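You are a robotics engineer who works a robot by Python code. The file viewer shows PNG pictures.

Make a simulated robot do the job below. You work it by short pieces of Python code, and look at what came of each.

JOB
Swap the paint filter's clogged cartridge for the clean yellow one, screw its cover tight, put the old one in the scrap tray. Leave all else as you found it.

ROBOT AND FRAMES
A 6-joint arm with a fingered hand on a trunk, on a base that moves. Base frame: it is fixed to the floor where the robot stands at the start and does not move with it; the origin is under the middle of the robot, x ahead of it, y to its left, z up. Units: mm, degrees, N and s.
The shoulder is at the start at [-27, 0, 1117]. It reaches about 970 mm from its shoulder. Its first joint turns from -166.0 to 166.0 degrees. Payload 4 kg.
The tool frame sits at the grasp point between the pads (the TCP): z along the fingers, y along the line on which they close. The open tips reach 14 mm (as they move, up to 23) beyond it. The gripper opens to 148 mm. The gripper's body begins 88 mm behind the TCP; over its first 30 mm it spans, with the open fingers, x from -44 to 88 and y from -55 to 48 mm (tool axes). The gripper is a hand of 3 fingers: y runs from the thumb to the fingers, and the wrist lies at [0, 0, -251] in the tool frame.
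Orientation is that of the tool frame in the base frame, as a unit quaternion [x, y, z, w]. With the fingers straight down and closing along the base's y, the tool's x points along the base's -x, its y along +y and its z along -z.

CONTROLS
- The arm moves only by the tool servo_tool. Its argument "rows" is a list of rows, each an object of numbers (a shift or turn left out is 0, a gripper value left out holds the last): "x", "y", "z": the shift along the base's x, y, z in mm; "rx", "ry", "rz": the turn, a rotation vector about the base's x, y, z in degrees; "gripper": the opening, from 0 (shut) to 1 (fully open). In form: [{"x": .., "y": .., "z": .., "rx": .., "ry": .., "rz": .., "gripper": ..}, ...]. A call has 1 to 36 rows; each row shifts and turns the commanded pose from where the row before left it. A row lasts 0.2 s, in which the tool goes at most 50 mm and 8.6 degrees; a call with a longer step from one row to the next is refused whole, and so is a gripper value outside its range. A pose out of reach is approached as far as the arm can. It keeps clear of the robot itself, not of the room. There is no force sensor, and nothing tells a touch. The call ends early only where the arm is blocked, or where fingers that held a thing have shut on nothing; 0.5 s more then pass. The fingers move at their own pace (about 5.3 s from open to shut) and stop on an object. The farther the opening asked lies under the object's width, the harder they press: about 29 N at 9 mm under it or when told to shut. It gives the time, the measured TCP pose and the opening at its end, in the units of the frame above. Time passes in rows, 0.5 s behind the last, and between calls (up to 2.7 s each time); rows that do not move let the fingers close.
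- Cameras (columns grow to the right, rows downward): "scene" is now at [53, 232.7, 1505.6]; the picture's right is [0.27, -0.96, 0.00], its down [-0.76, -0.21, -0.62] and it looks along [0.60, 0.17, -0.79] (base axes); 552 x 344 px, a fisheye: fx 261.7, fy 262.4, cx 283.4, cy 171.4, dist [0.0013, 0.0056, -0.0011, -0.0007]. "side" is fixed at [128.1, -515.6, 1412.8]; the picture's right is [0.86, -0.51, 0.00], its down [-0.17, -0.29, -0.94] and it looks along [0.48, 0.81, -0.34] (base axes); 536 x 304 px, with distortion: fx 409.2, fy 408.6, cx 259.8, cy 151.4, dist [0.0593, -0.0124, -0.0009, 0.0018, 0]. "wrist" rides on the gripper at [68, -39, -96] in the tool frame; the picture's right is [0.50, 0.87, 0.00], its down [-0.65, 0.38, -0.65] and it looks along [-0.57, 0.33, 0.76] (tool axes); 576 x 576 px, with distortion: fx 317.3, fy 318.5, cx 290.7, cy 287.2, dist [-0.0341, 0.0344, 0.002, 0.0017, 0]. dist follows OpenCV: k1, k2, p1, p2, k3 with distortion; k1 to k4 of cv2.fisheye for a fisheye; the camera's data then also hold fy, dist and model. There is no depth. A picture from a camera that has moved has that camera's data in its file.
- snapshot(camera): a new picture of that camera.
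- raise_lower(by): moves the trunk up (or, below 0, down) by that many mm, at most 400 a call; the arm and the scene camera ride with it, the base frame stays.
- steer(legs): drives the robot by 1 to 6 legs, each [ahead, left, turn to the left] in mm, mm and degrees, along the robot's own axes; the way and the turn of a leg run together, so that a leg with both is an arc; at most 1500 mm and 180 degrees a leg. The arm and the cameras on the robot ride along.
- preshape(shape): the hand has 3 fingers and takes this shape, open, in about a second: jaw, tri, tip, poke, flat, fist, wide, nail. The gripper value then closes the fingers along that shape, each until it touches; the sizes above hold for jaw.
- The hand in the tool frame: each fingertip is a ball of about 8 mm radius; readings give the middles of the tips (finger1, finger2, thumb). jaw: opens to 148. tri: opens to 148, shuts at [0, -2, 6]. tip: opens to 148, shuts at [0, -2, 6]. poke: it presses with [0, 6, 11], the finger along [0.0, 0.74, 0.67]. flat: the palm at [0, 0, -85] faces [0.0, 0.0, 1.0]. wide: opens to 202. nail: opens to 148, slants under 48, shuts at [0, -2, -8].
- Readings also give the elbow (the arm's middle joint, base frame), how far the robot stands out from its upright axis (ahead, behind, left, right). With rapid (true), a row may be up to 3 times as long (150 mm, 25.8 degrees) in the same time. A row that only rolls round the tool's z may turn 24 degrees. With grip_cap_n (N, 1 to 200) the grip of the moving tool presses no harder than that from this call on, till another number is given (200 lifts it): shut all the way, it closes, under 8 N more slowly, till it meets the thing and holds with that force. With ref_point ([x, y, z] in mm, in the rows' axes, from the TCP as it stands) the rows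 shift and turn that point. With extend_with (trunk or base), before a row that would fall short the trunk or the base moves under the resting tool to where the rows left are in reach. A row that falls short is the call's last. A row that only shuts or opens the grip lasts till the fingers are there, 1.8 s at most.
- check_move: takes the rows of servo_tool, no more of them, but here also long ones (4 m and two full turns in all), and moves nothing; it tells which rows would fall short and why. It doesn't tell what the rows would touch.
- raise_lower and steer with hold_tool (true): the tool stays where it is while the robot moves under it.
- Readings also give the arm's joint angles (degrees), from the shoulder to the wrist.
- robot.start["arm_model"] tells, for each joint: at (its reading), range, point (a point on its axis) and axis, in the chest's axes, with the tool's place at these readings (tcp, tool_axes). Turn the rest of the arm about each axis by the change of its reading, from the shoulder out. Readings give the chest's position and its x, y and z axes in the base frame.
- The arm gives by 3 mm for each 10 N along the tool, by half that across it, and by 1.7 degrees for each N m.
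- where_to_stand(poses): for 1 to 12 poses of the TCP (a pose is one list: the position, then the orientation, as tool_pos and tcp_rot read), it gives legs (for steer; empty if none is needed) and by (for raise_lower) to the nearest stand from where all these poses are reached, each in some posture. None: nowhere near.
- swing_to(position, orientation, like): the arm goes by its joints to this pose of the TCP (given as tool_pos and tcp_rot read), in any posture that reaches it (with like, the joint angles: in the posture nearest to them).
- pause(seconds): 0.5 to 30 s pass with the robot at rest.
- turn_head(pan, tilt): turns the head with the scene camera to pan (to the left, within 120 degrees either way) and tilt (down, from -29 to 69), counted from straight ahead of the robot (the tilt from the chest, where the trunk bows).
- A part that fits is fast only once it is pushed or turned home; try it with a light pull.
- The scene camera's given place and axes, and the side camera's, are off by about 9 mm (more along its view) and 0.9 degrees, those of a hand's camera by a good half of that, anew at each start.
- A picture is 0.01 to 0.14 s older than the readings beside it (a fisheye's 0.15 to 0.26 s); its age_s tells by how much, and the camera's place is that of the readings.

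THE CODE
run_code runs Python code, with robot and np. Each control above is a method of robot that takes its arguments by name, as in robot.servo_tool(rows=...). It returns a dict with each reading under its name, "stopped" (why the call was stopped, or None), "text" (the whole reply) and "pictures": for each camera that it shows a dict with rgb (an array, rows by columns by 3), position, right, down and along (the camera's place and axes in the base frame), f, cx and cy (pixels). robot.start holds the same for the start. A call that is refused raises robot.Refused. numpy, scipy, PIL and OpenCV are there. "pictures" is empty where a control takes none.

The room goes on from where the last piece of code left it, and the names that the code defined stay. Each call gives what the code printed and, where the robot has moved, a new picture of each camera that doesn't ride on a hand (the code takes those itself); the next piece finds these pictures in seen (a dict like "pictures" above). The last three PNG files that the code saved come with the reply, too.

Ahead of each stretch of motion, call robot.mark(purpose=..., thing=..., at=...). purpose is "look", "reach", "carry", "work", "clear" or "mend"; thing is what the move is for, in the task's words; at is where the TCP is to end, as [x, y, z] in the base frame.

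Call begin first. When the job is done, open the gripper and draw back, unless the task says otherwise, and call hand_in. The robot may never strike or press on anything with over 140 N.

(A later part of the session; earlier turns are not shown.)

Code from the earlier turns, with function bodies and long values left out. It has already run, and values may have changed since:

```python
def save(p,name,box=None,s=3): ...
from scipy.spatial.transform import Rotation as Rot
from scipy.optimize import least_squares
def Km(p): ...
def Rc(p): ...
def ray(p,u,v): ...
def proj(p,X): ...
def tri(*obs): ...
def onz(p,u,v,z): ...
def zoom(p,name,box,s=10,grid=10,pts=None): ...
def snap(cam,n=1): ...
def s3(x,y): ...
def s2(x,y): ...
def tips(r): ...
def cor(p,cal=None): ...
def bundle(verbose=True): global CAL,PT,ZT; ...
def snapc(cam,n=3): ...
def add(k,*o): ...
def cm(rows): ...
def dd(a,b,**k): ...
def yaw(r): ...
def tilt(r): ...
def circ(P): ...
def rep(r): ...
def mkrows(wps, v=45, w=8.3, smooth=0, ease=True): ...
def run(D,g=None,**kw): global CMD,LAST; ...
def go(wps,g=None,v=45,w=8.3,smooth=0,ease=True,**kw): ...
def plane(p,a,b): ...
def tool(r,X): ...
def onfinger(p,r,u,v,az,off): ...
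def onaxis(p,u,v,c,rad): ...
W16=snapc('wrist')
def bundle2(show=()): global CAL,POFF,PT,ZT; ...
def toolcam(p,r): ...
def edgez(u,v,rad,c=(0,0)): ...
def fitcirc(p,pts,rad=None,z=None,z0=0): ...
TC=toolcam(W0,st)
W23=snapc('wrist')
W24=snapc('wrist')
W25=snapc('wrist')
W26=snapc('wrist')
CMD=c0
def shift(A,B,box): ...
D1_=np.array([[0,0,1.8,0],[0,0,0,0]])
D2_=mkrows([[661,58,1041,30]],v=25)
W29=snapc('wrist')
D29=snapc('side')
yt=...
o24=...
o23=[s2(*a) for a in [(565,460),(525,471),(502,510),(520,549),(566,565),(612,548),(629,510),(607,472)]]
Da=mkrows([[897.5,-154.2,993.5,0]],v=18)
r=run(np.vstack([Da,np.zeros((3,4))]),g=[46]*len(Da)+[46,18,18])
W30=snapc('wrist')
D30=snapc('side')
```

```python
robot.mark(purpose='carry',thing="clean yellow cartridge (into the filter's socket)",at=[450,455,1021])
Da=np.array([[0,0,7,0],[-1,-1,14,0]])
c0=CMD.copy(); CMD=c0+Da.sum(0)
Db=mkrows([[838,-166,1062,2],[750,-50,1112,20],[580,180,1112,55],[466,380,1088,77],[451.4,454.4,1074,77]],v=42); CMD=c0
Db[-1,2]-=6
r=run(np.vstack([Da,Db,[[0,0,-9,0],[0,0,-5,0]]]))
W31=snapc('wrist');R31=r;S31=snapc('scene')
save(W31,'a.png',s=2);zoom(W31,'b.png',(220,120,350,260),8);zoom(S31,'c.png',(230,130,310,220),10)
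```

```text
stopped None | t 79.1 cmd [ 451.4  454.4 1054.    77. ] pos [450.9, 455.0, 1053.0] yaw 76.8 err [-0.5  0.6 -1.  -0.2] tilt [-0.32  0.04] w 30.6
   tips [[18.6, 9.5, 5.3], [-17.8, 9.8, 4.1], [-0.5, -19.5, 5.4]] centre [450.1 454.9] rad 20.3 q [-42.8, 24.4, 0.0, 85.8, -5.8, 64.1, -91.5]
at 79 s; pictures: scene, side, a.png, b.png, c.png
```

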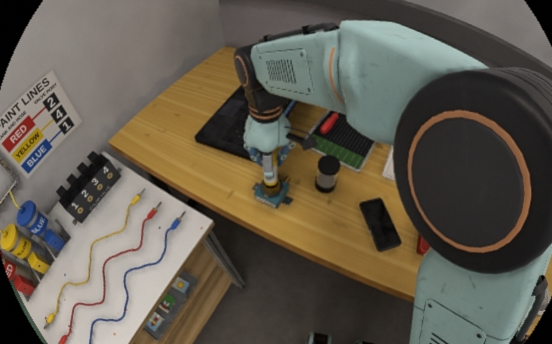

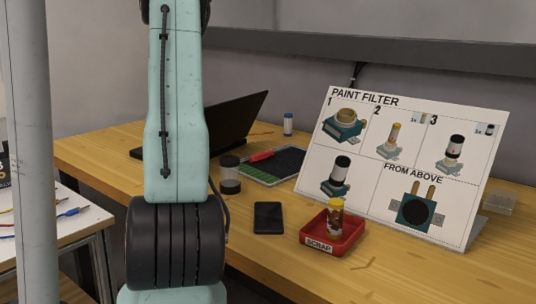

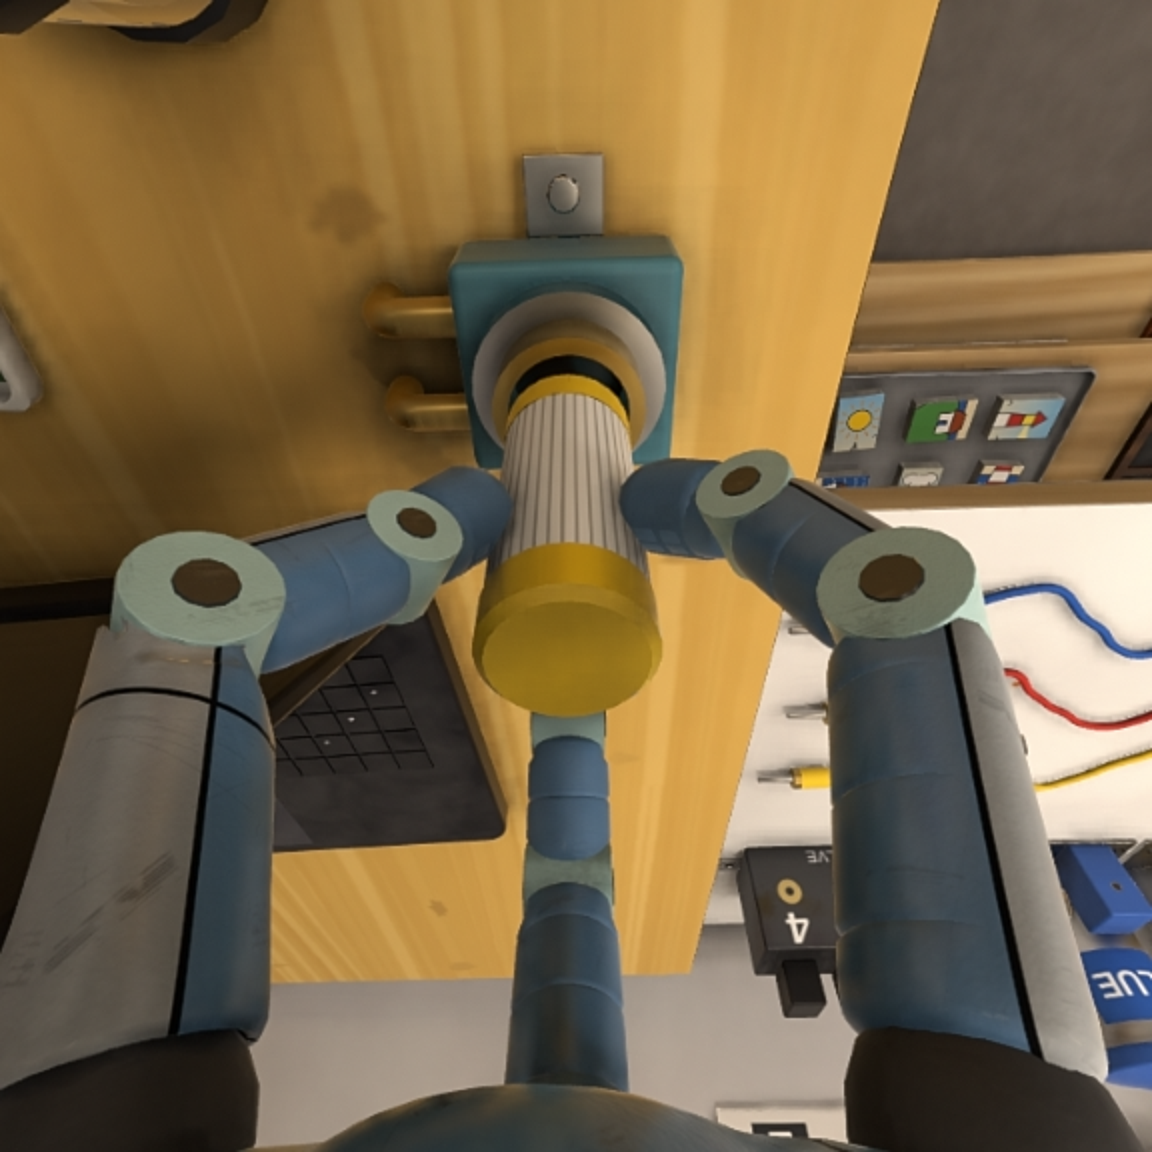

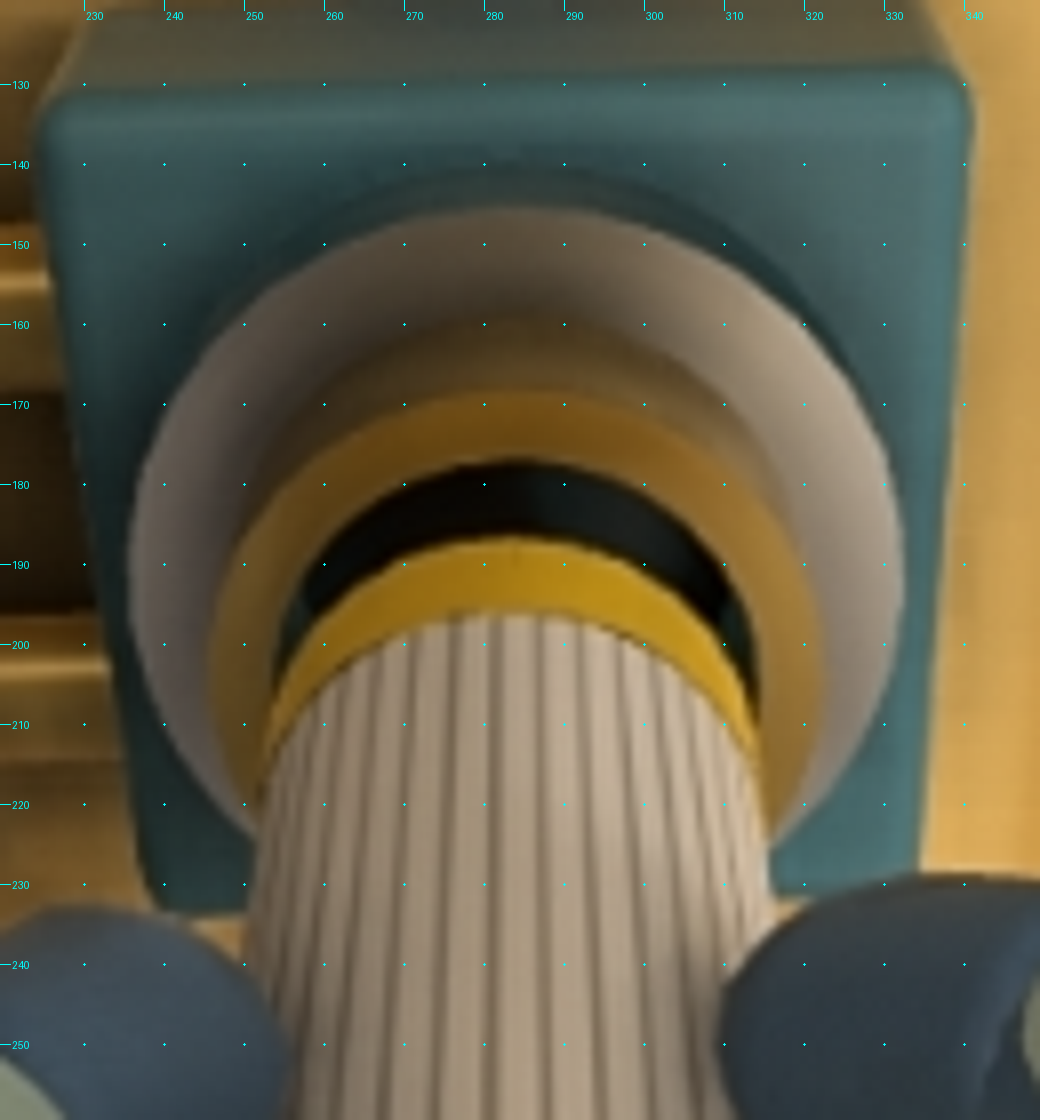

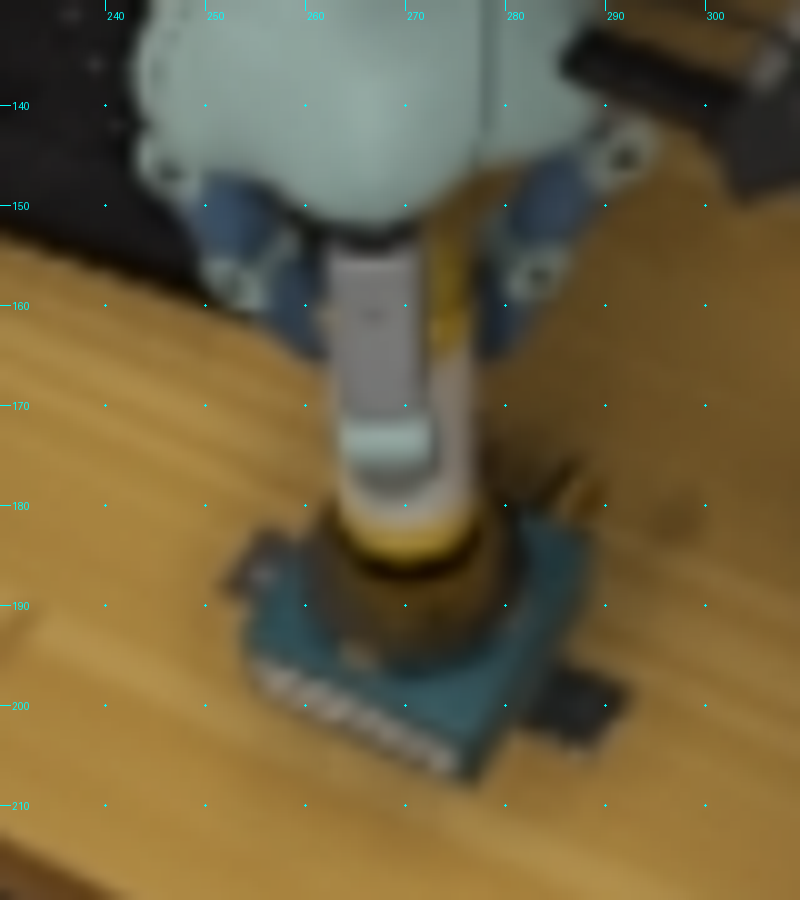

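```python
r=go([[451.2,454.4,1037,77]],v=4.5)
W32=snapc('wrist');R32=r
print(shift(W31,W32,(245,265,330,362)))
if not r['stopped'] and r['tool_pos'][2]-CMD[2]<.8:
    robot.mark(purpose='work',thing="clean yellow cartridge (press home)",at=[450,455,1021])
    r=run(np.array([[0,0,-z,0] for z in (4,5,4,2.5,2,1.5)]))
W33=snapc('wrist');R33=r
print(shift(W31,W33,(245,265,330,362)),'tab vs old',shift(W24,W33,(245,80,320,140)))
save(W32,'a.png',s=2);save(W33,'b.png',s=2)
```

```text
stopped None | t 80.6 cmd [ 451.2  454.4 1037.    77. ] pos [451.1, 454.5, 1035.9] yaw 76.8 err [-0.1  0.1 -1.1 -0.2] tilt [-0.23  0.11] w 30.6
   tips [[18.6, 9.5, 5.3], [-17.8, 9.8, 4.1], [-0.5, -19.5, 5.4]] centre [450.3 454.4] rad 20.3 q [-42.6, 25.2, 0.0, 87.2, -5.9, 61.7, -91.5]
(array([ 0.03, -0.11], dtype=float32), 0.996)
stopped None | t 82.0 cmd [ 451.2  454.4 1018.    77. ] pos [451.5, 454.8, 1018.2] yaw 76.7 err [ 0.3  0.4  0.2 -0.3] tilt [-0.05  0.25] w 31.0
   tips [[18.3, 10.4, 4.1], [-17.8, 9.8, 4.1], [0.3, -21.6, 4.8]] centre [452.  454.3] rad 21.0 q [-42.5, 26.2, 0.0, 88.5, -6.1, 59.3, -91.2]
(array([-0.85,  1.98], dtype=float32), 0.985) tab vs old (array([-0.24, -1.25], dtype=float32), 0.948)
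at 82 s; pictures: scene, side, a.png, b.png
```

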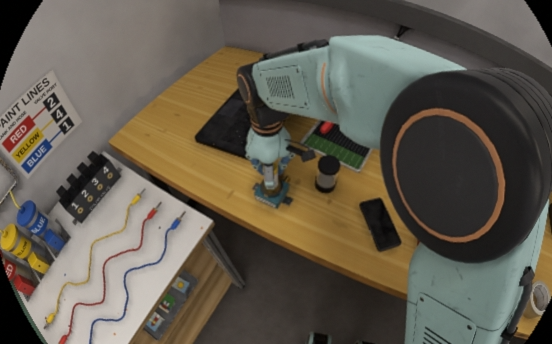

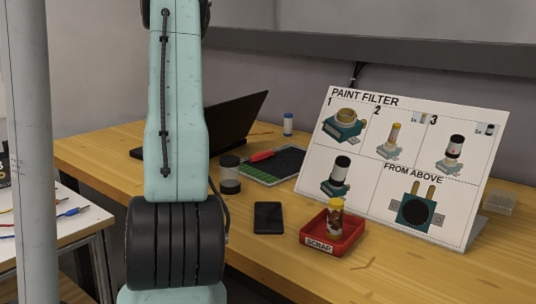

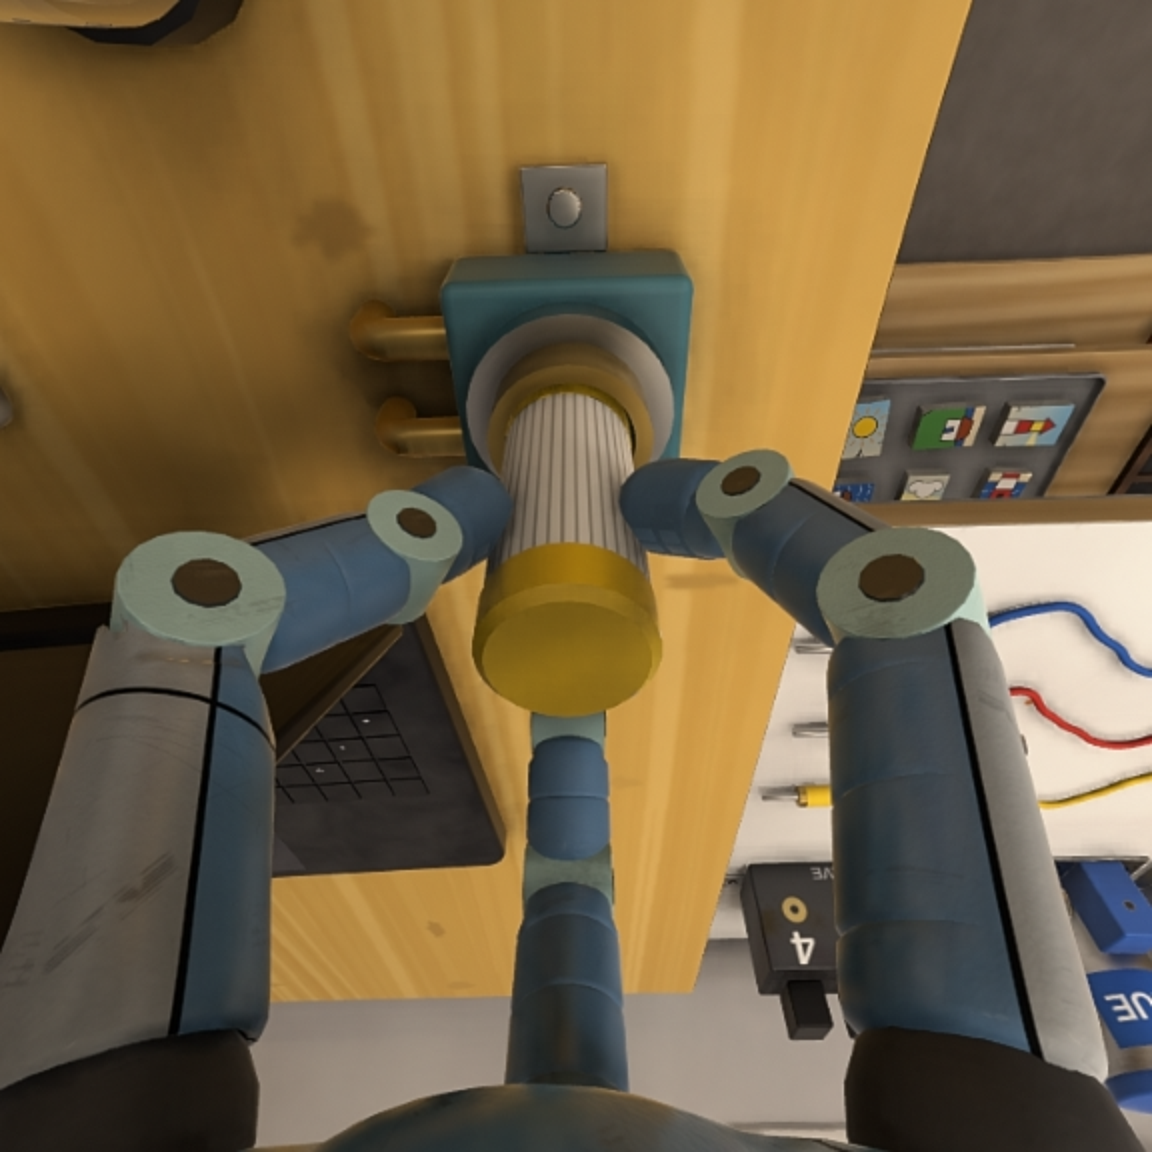

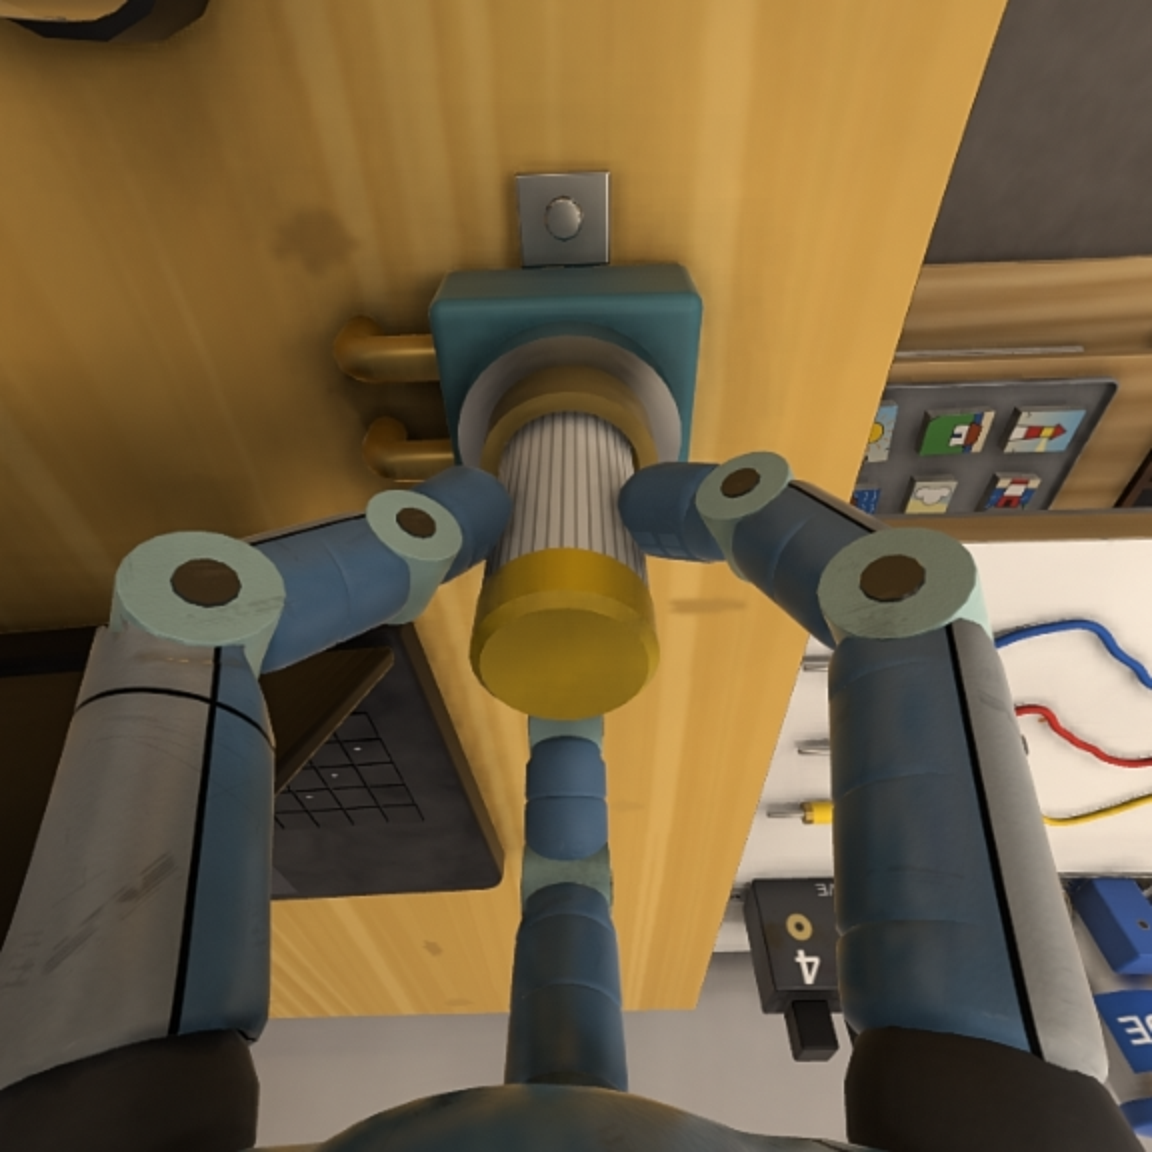

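```python
r=run(np.array([[-.15,0,-1.7,0],[-.15,0,-1.6,0],[-.1,0,-1.5,0]]))
W34=snapc('wrist');R34=r
print('cart in hand',shift(W31,W34,(245,265,330,362)),'tab vs old',shift(W24,W34,(245,80,320,140)))
def relpose(A,B):
    # hand shift between two wrist pictures at about the same pose, from fixed patches at known heights
    a=cor(A); pats=[((250,80,312,138),933),((160,150,215,198),945),((300,126,356,166),955),((210,128,262,170),955),((378,318,430,416),850),((376,438,420,500),900),((135,365,215,420),946),((205,420,256,452),940),((436,200,560,250),520),((15,2,110,30),940)]
    X=[];Y=[]
    for b,z in pats:
        try: s,cc=shift(A,B,b)
        except Exception: continue
        u,v=(b[0]+b[2])/2,(b[1]+b[3])/2; X.append(onz(a,u,v,z)); Y.append(proj(a,X[-1])[0]+s)
    X=np.array(X);Y=np.array(Y); o=np.array([450,455,1020.])
    f=lambda x:(proj(a,Rot.from_rotvec(np.radians(x[3:])).inv().apply(X-o-x[:3])+o)-Y).ravel()
    s=least_squares(f,np.zeros(6),loss='soft_l1',f_scale=.2); return s.x.round(2),np.abs(s.fun).max().round(2)
print(relpose(W24,W25),relpose(W24,W33),relpose(W24,W34),sep='\n')
print('old in hand',shift(W24,W25,(245,265,330,362)),shift(W24,W26,(245,265,330,362)),'new vs old',shift(W24,W33,(245,280,330,362)),shift(W24,W34,(245,280,330,362)))
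print(proj(TC,[[0,2,-21],[0,2,-22]]))
save(W34,'a.png',s=2)
```

```text
stopped None | t 82.7 cmd [ 450.8  454.4 1013.2   77. ] pos [451.3, 456.0, 1018.8] yaw 76.7 err [ 0.5  1.6  5.6 -0.3] tilt [-0.03  0.41] w 31.1
   tips [[18.5, 10.9, 4.3], [-17.8, 9.8, 4.1], [-0.3, -20.5, 4.6]] centre [450.9 455.5] rad 20.8 q [-42.5, 26.3, 0.0, 88.4, -6.2, 59.1, -91.2]
cart in hand (array([-0.87,  3.05], dtype=float32), 0.981) tab vs old (array([ 0.56, -1.41], dtype=float32), 0.931)
(array([-0.01, -0.01, -0.08,  0.04, -0.01, -0.  ]), np.float64(4.17))
(array([ 0.2 ,  0.8 , -2.35,  0.25,  0.21, -0.23]), np.float64(1.76))
(array([ 0.29,  0.99, -2.91,  0.39,  0.1 , -0.21]), np.float64(1.49))
old in hand (array([1.24, 2.36], dtype=float32), 0.868) (array([2.16, 3.12], dtype=float32), 0.893) new vs old (array([-0.74,  3.33], dtype=float32), 0.931) (array([-0.78,  4.54], dtype=float32), 0.967)
[[284.15997002 328.83297022]
 [284.13945554 330.98965687]]
at 83 s; pictures: scene, side, a.png
```

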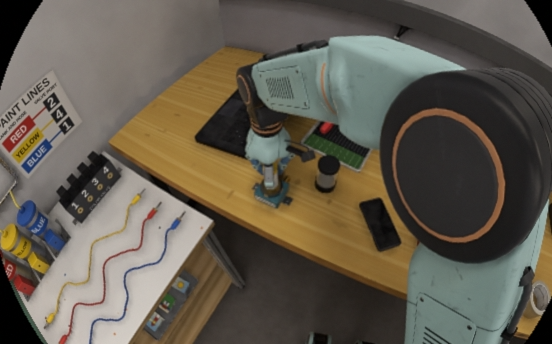

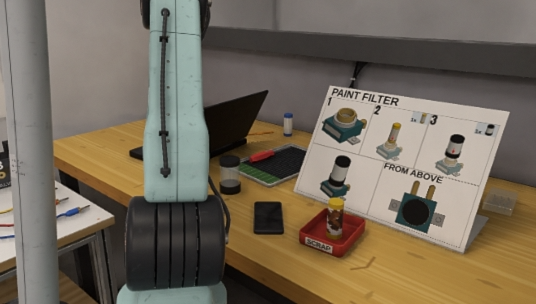

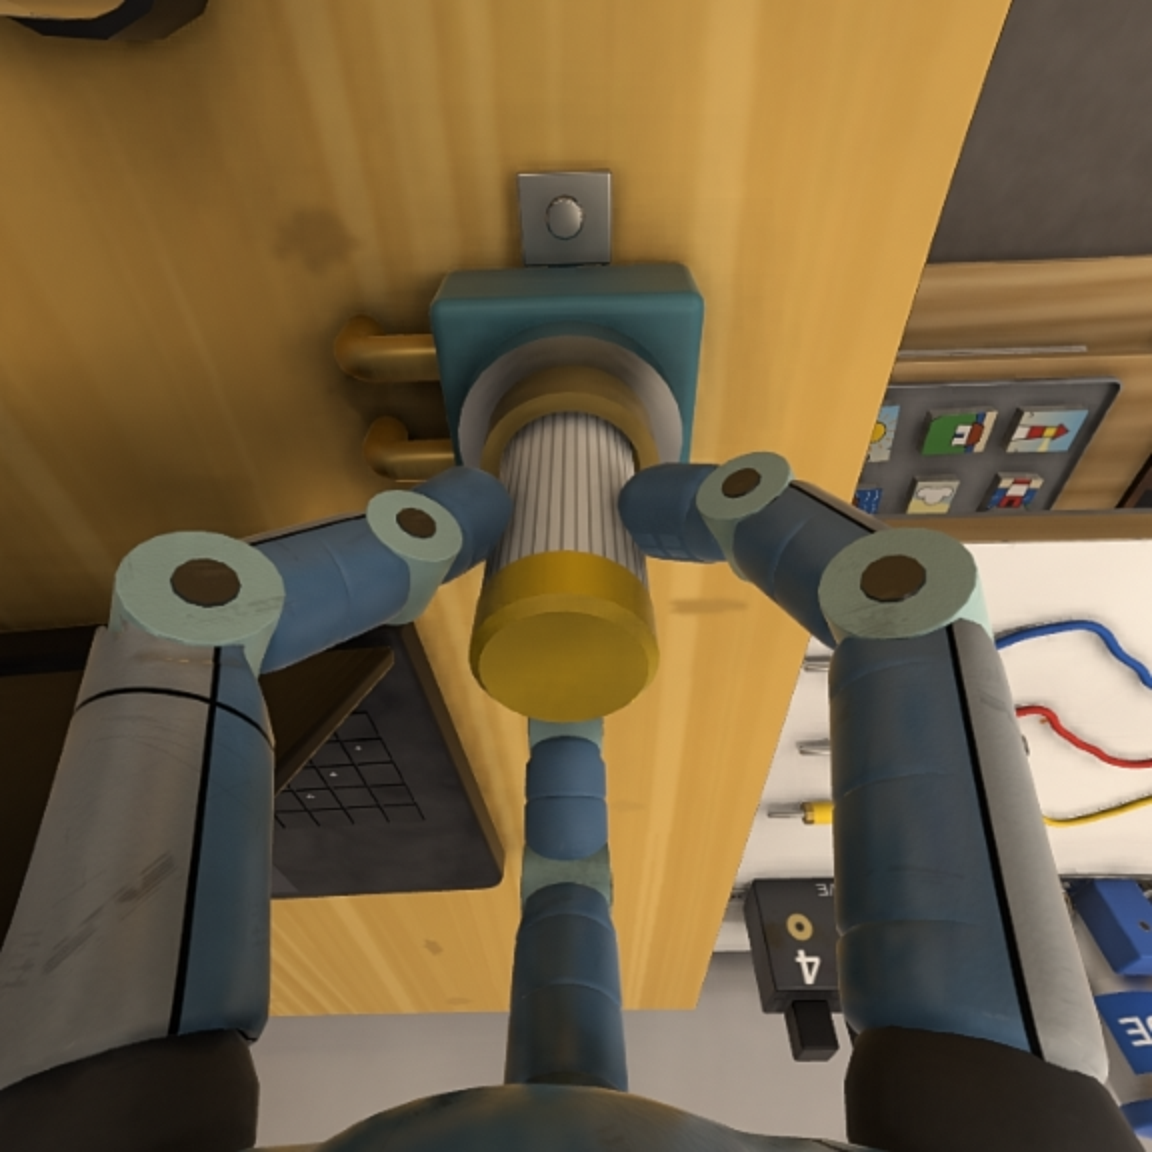

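```python
robot.mark(purpose='clear',thing="clean yellow cartridge",at=[450,455,1066])
D1_=np.array([[0,0,6,0],[0,0,0,0]])
D2_=mkrows([[451.4,454.3,1060,77]],v=24)
r=run(np.vstack([D1_,D2_]),g=[None,56]+[None]*len(D2_))
W35=snapc('wrist');R35=r
print(relpose(W23,W35),'cart vs old',shift(W23,W35,(250,222,316,286)))
robot.mark(purpose='reach',thing="paint filter's cover",at=[572,379,947])
r=go([[476,390,1074,84],[555,378,1064,102],[572,378,1048,108]],g=74,v=36)
W36=snapc('wrist');R36=r
save(W35,'a.png',s=2);save(W36,'b.png',s=2)
```

```text
stopped None | t 84.9 cmd [ 451.4  454.3 1066.    77. ] pos [450.7, 455.9, 1065.0] yaw 76.8 err [-0.7  1.6 -1.  -0.2] tilt [-0.21  0.27] w 56.3
   tips [[31.2, 17.6, 5.7], [-31.5, 18.2, 6.3], [-0.3, -35.6, 6.4]] centre [450.4 456.3] rad 35.9 q [-43.0, 23.6, 0.0, 85.0, -5.8, 65.6, -91.5]
(array([ 0.38, -0.1 ,  0.07,  0.21,  0.3 , -0.17]), np.float64(0.49)) cart vs old (array([-0.41,  0.91], dtype=float32), 0.938)
stopped None | t 86.6 cmd [ 572.  378. 1048.  108.] pos [572.8, 378.5, 1046.4] yaw 108.1 err [ 0.8  0.5 -1.6  0.1] tilt [-0.03  0.16] w 73.2
   tips [[39.2, 22.6, 6.1], [-38.8, 21.6, 5.9], [0.0, -45.2, 5.7]] centre [573.2 378.1] rad 45.0 q [-27.0, 21.3, 0.0, 89.9, -4.0, 61.5, -139.4]
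at 87 s; pictures: scene, side, a.png, b.png
```

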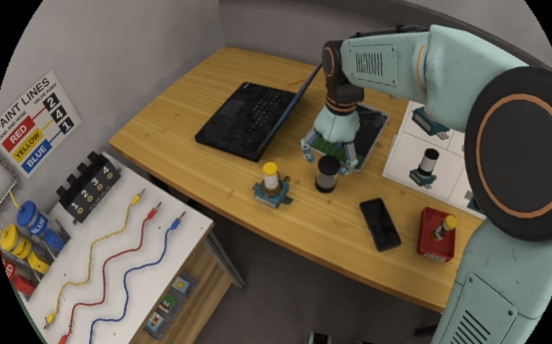

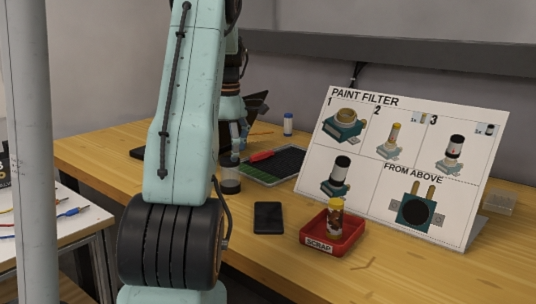

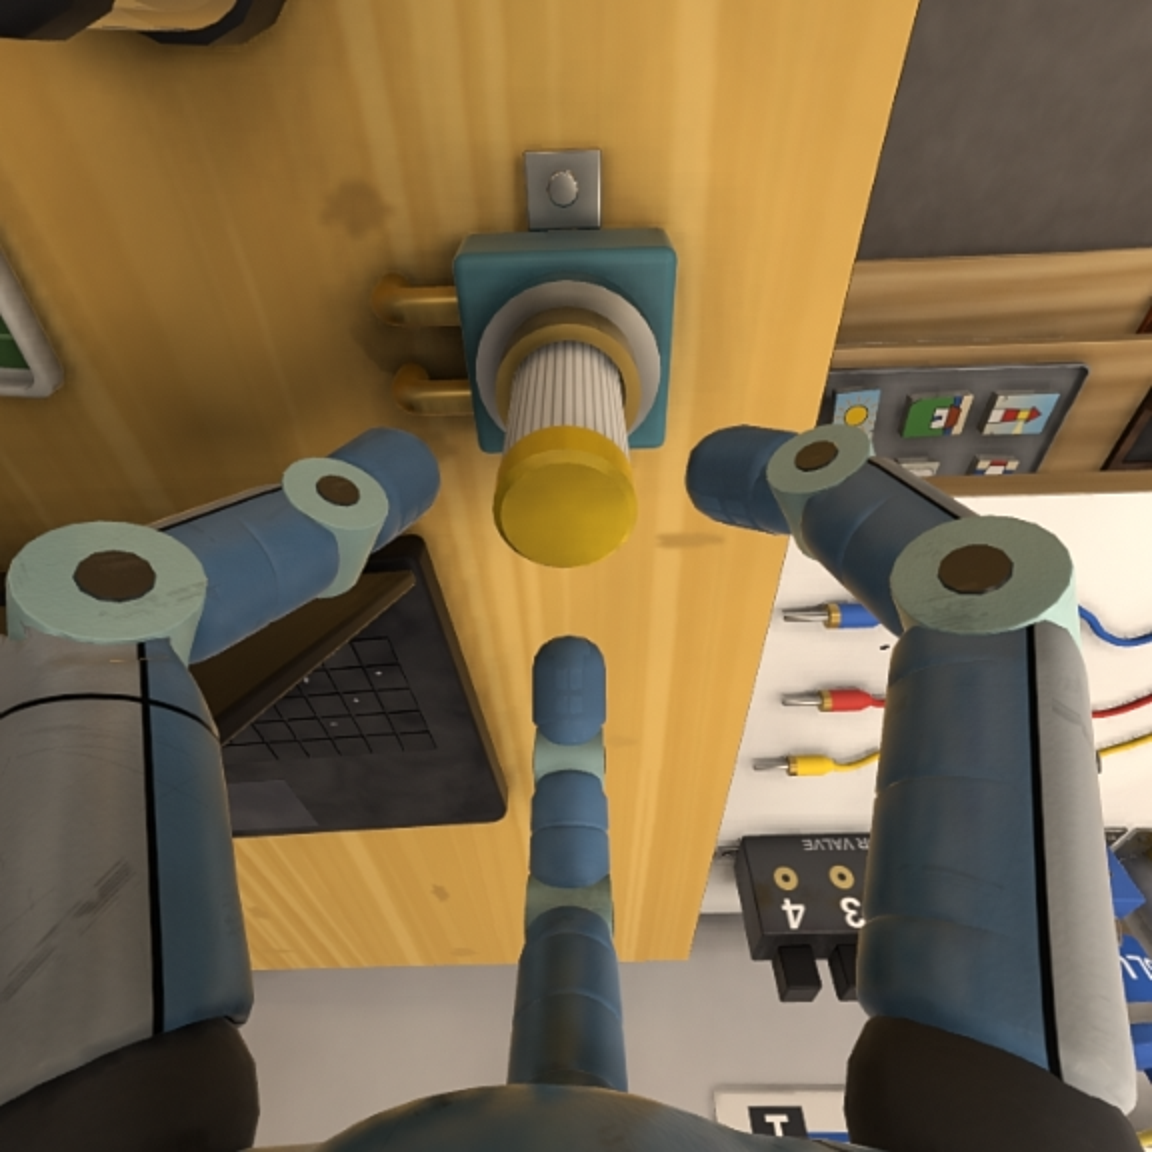

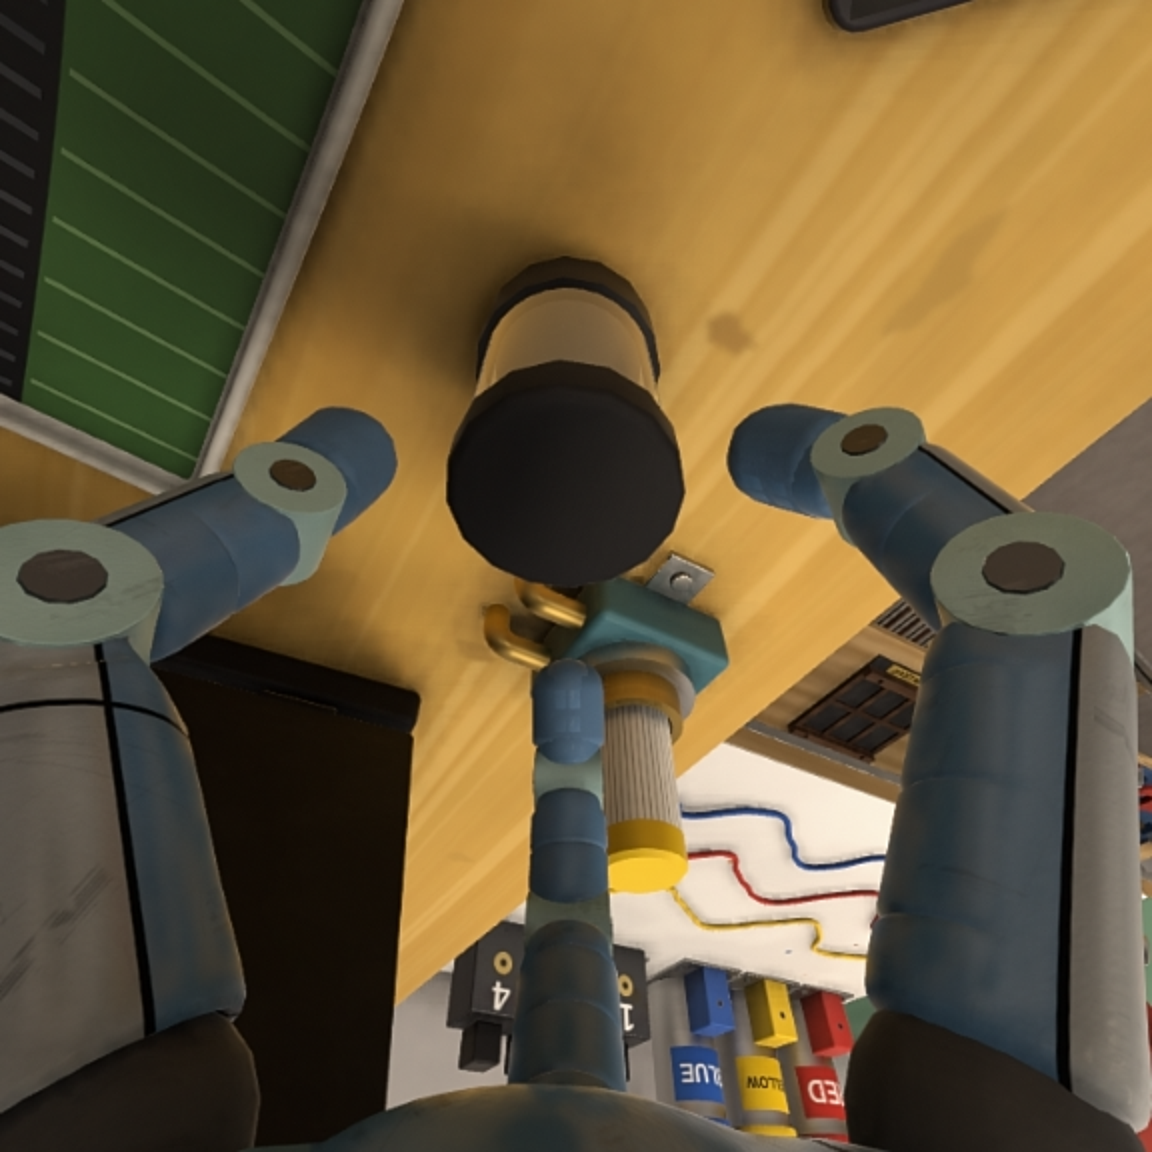

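```python
Da=mkrows([[571.1,377.5,1025,108],[571.1,377.5,948.6,108]],v=22)
r=run(np.vstack([Da,np.zeros((3,4))]),g=[None]*3+[68]*(len(Da)-3)+[68,40,40])
W37=snapc('wrist');R37=r
save(W37,'a.png',s=2)
```

```text
stopped None | t 89.2 cmd [571.1 377.5 948.6 108. ] pos [570.9, 379.2, 945.6] yaw 108.1 err [-0.2  1.7 -3.   0.1] tilt [-0.09  0.07] w 54.3
   tips [[28.5, 17.3, 5.2], [-27.1, 16.5, 5.1], [0.4, -32.5, 4.3]] centre [571.2 378.3] rad 32.5 q [-26.5, 28.7, 0.0, 95.8, -4.7, 48.3, -138.5]
at 89 s; pictures: scene, side, a.png
```

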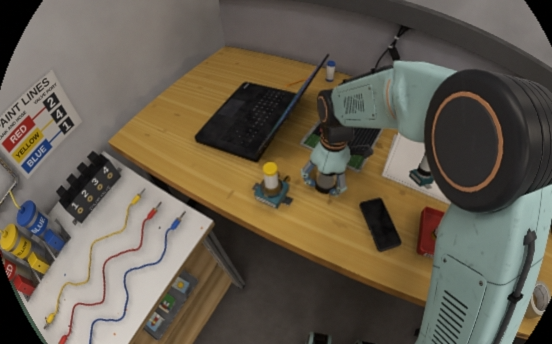

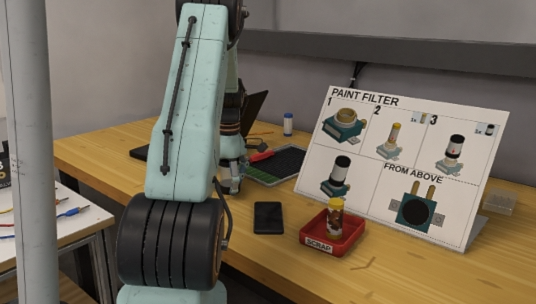

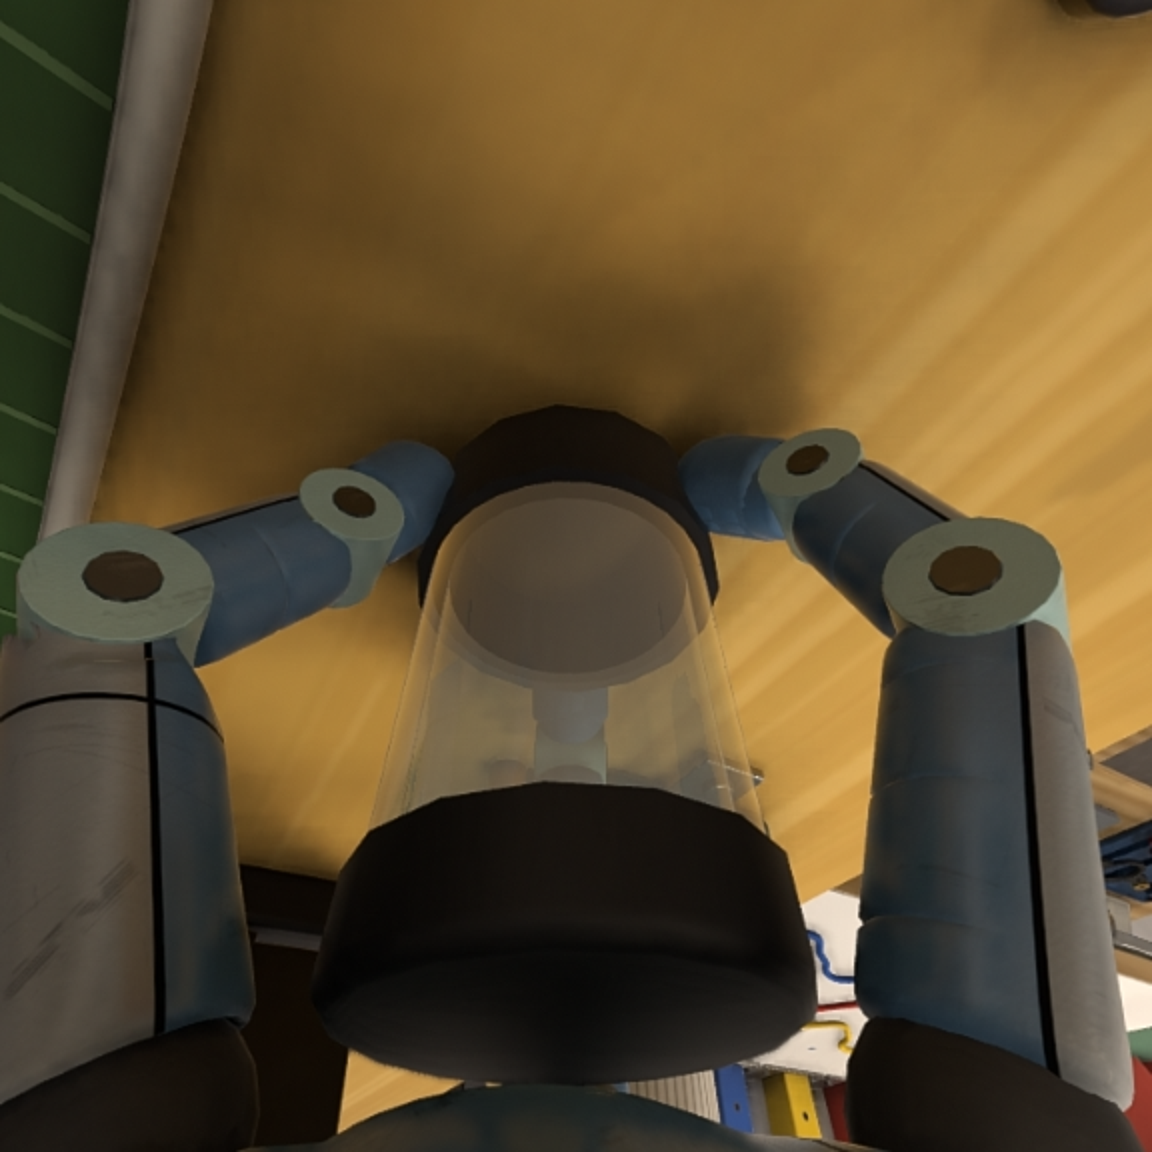

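```python
robot.mark(purpose='carry',thing="paint filter's cover (onto the filter)",at=[450,455,992])
Da=np.array([[0,0,8,0],[0,0,16,0]])
c0=CMD.copy(); CMD=c0+Da.sum(0)
Db=mkrows([[555,377,1050,116],[452,385,1082,141],[451.4,454.6,1078,141],[451.4,454.6,1070,141]],v=34); CMD=c0
r=run(np.vstack([Da,Db]))
W38=snapc('wrist');R38=r;S38=snapc('scene')
save(W38,'a.png',s=2);zoom(W38,'b.png',(190,110,380,350),5);zoom(S38,'c.png',(230,130,310,220),10)
```

```text
stopped None | t 91.8 cmd [ 451.4  454.6 1070.   141. ] pos [450.5, 456.6, 1067.2] yaw 140.8 err [-0.9  2.  -2.8 -0.2] tilt [ 0.07 -0.15] w 54.3
   tips [[28.5, 17.3, 5.2], [-27.1, 16.5, 5.1], [0.4, -32.5, 4.3]] centre [451.2 456. ] rad 32.5 q [-43.1, 23.7, 0.0, 84.1, -6.0, 66.5, -155.5]
at 92 s; pictures: scene, side, a.png, b.png, c.png
```

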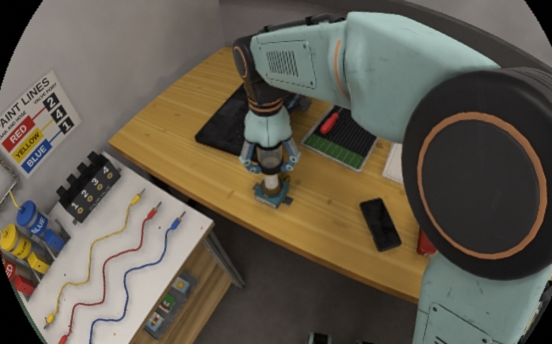

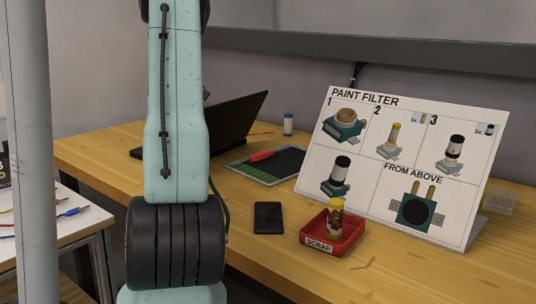

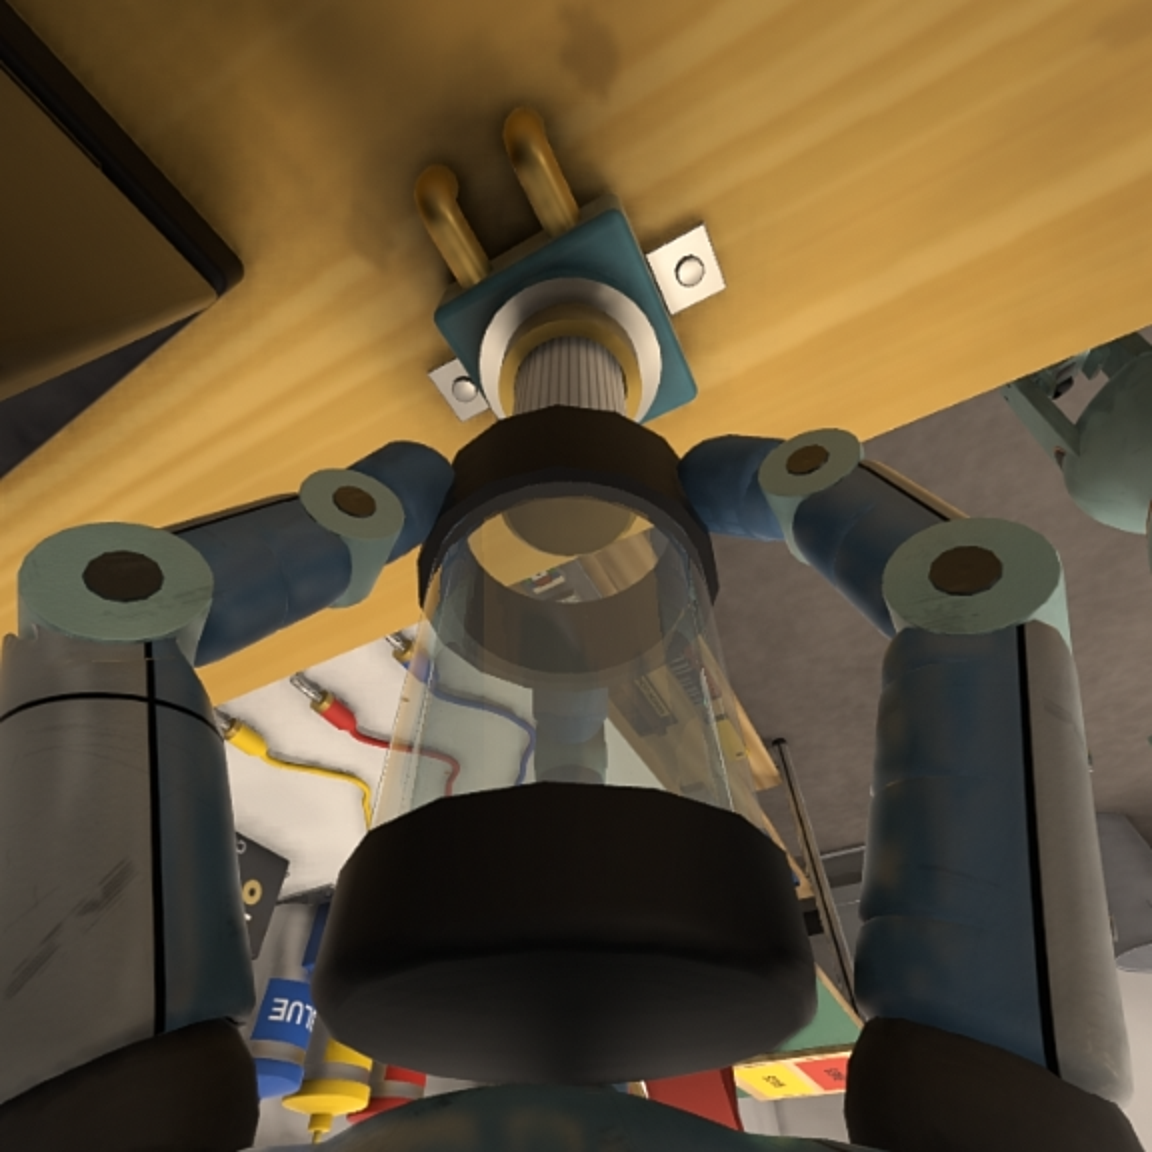

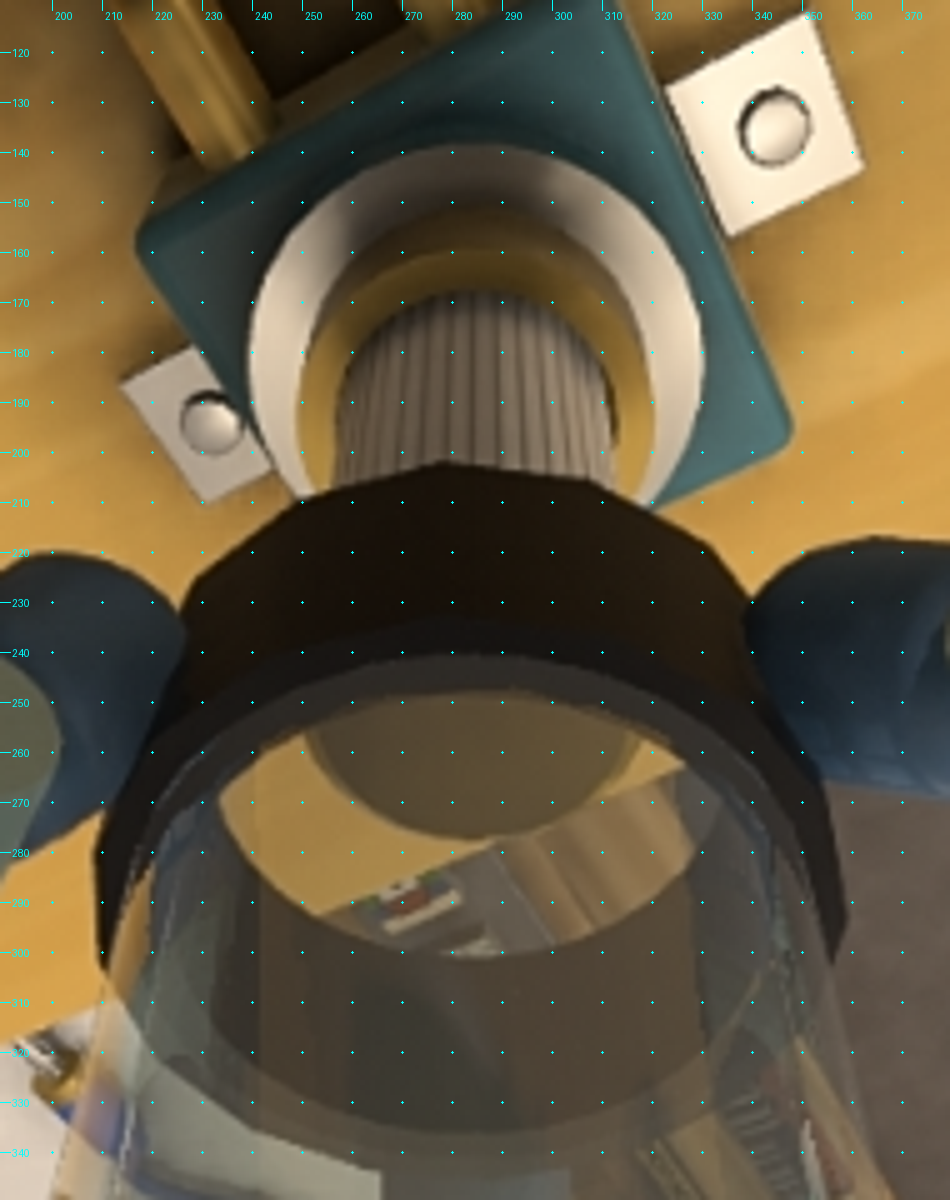

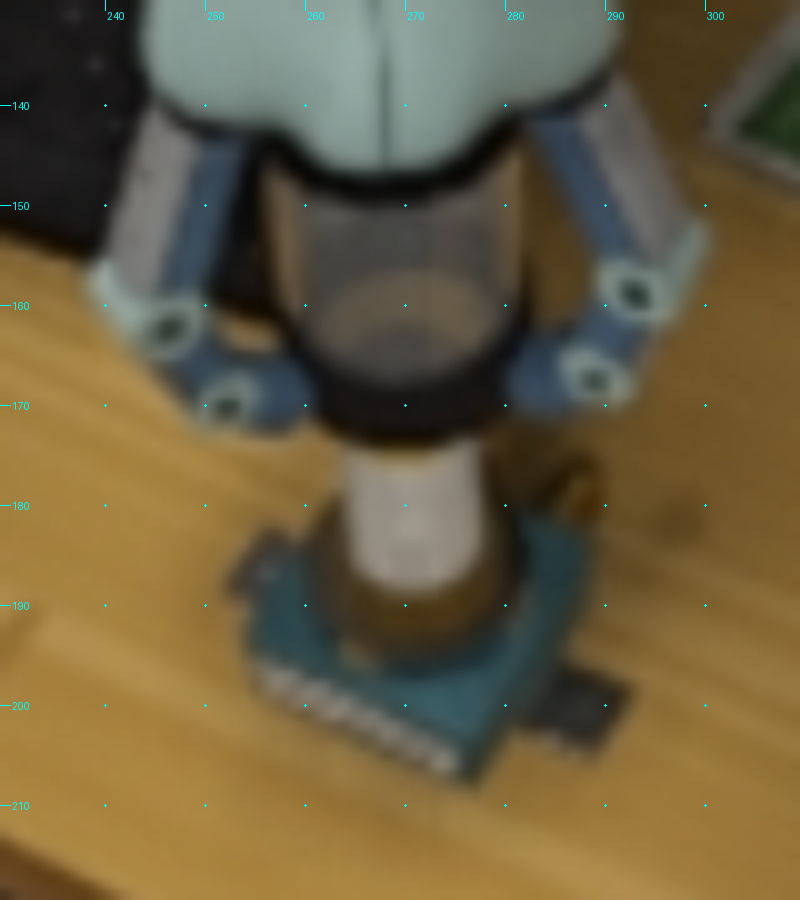

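```python
r=go([[451.2,454.4,1004,143]],v=14)
W39=snapc('wrist');R39=r
print(shift(W38,W39,(160,380,410,545)))
def pnp(p,pts):
    a=cor(p); X=np.array([PT[k] for k in pts]); Y=np.array([pts[k] for k in pts])
    s=least_squares(lambda x:(proj(a,X-[*x,0])-Y).ravel(),[0,0]); return s.x.round(2)
save(W39,'a.png',s=2)
im=np.hstack([W16['rgb'][110:310,170:400],W39['rgb'][110:310,170:400]]); save(im,'b.png',s=4)
```

```text
stopped None | t 93.5 cmd [ 451.2  454.4 1004.   143. ] pos [450.6, 456.5, 1001.7] yaw 142.8 err [-0.6  2.1 -2.3 -0.2] tilt [-0.04 -0.11] w 54.2
   tips [[28.5, 17.2, 5.1], [-27.8, 15.5, 4.6], [-0.5, -32.8, 5.2]] centre [451.4 456.1] rad 32.7 q [-42.4, 27.6, 0.0, 89.2, -6.4, 57.5, -157.0]
(array([-0.12,  0.2 ], dtype=float32), 0.918)
at 93 s; pictures: scene, side, a.png, b.png
```

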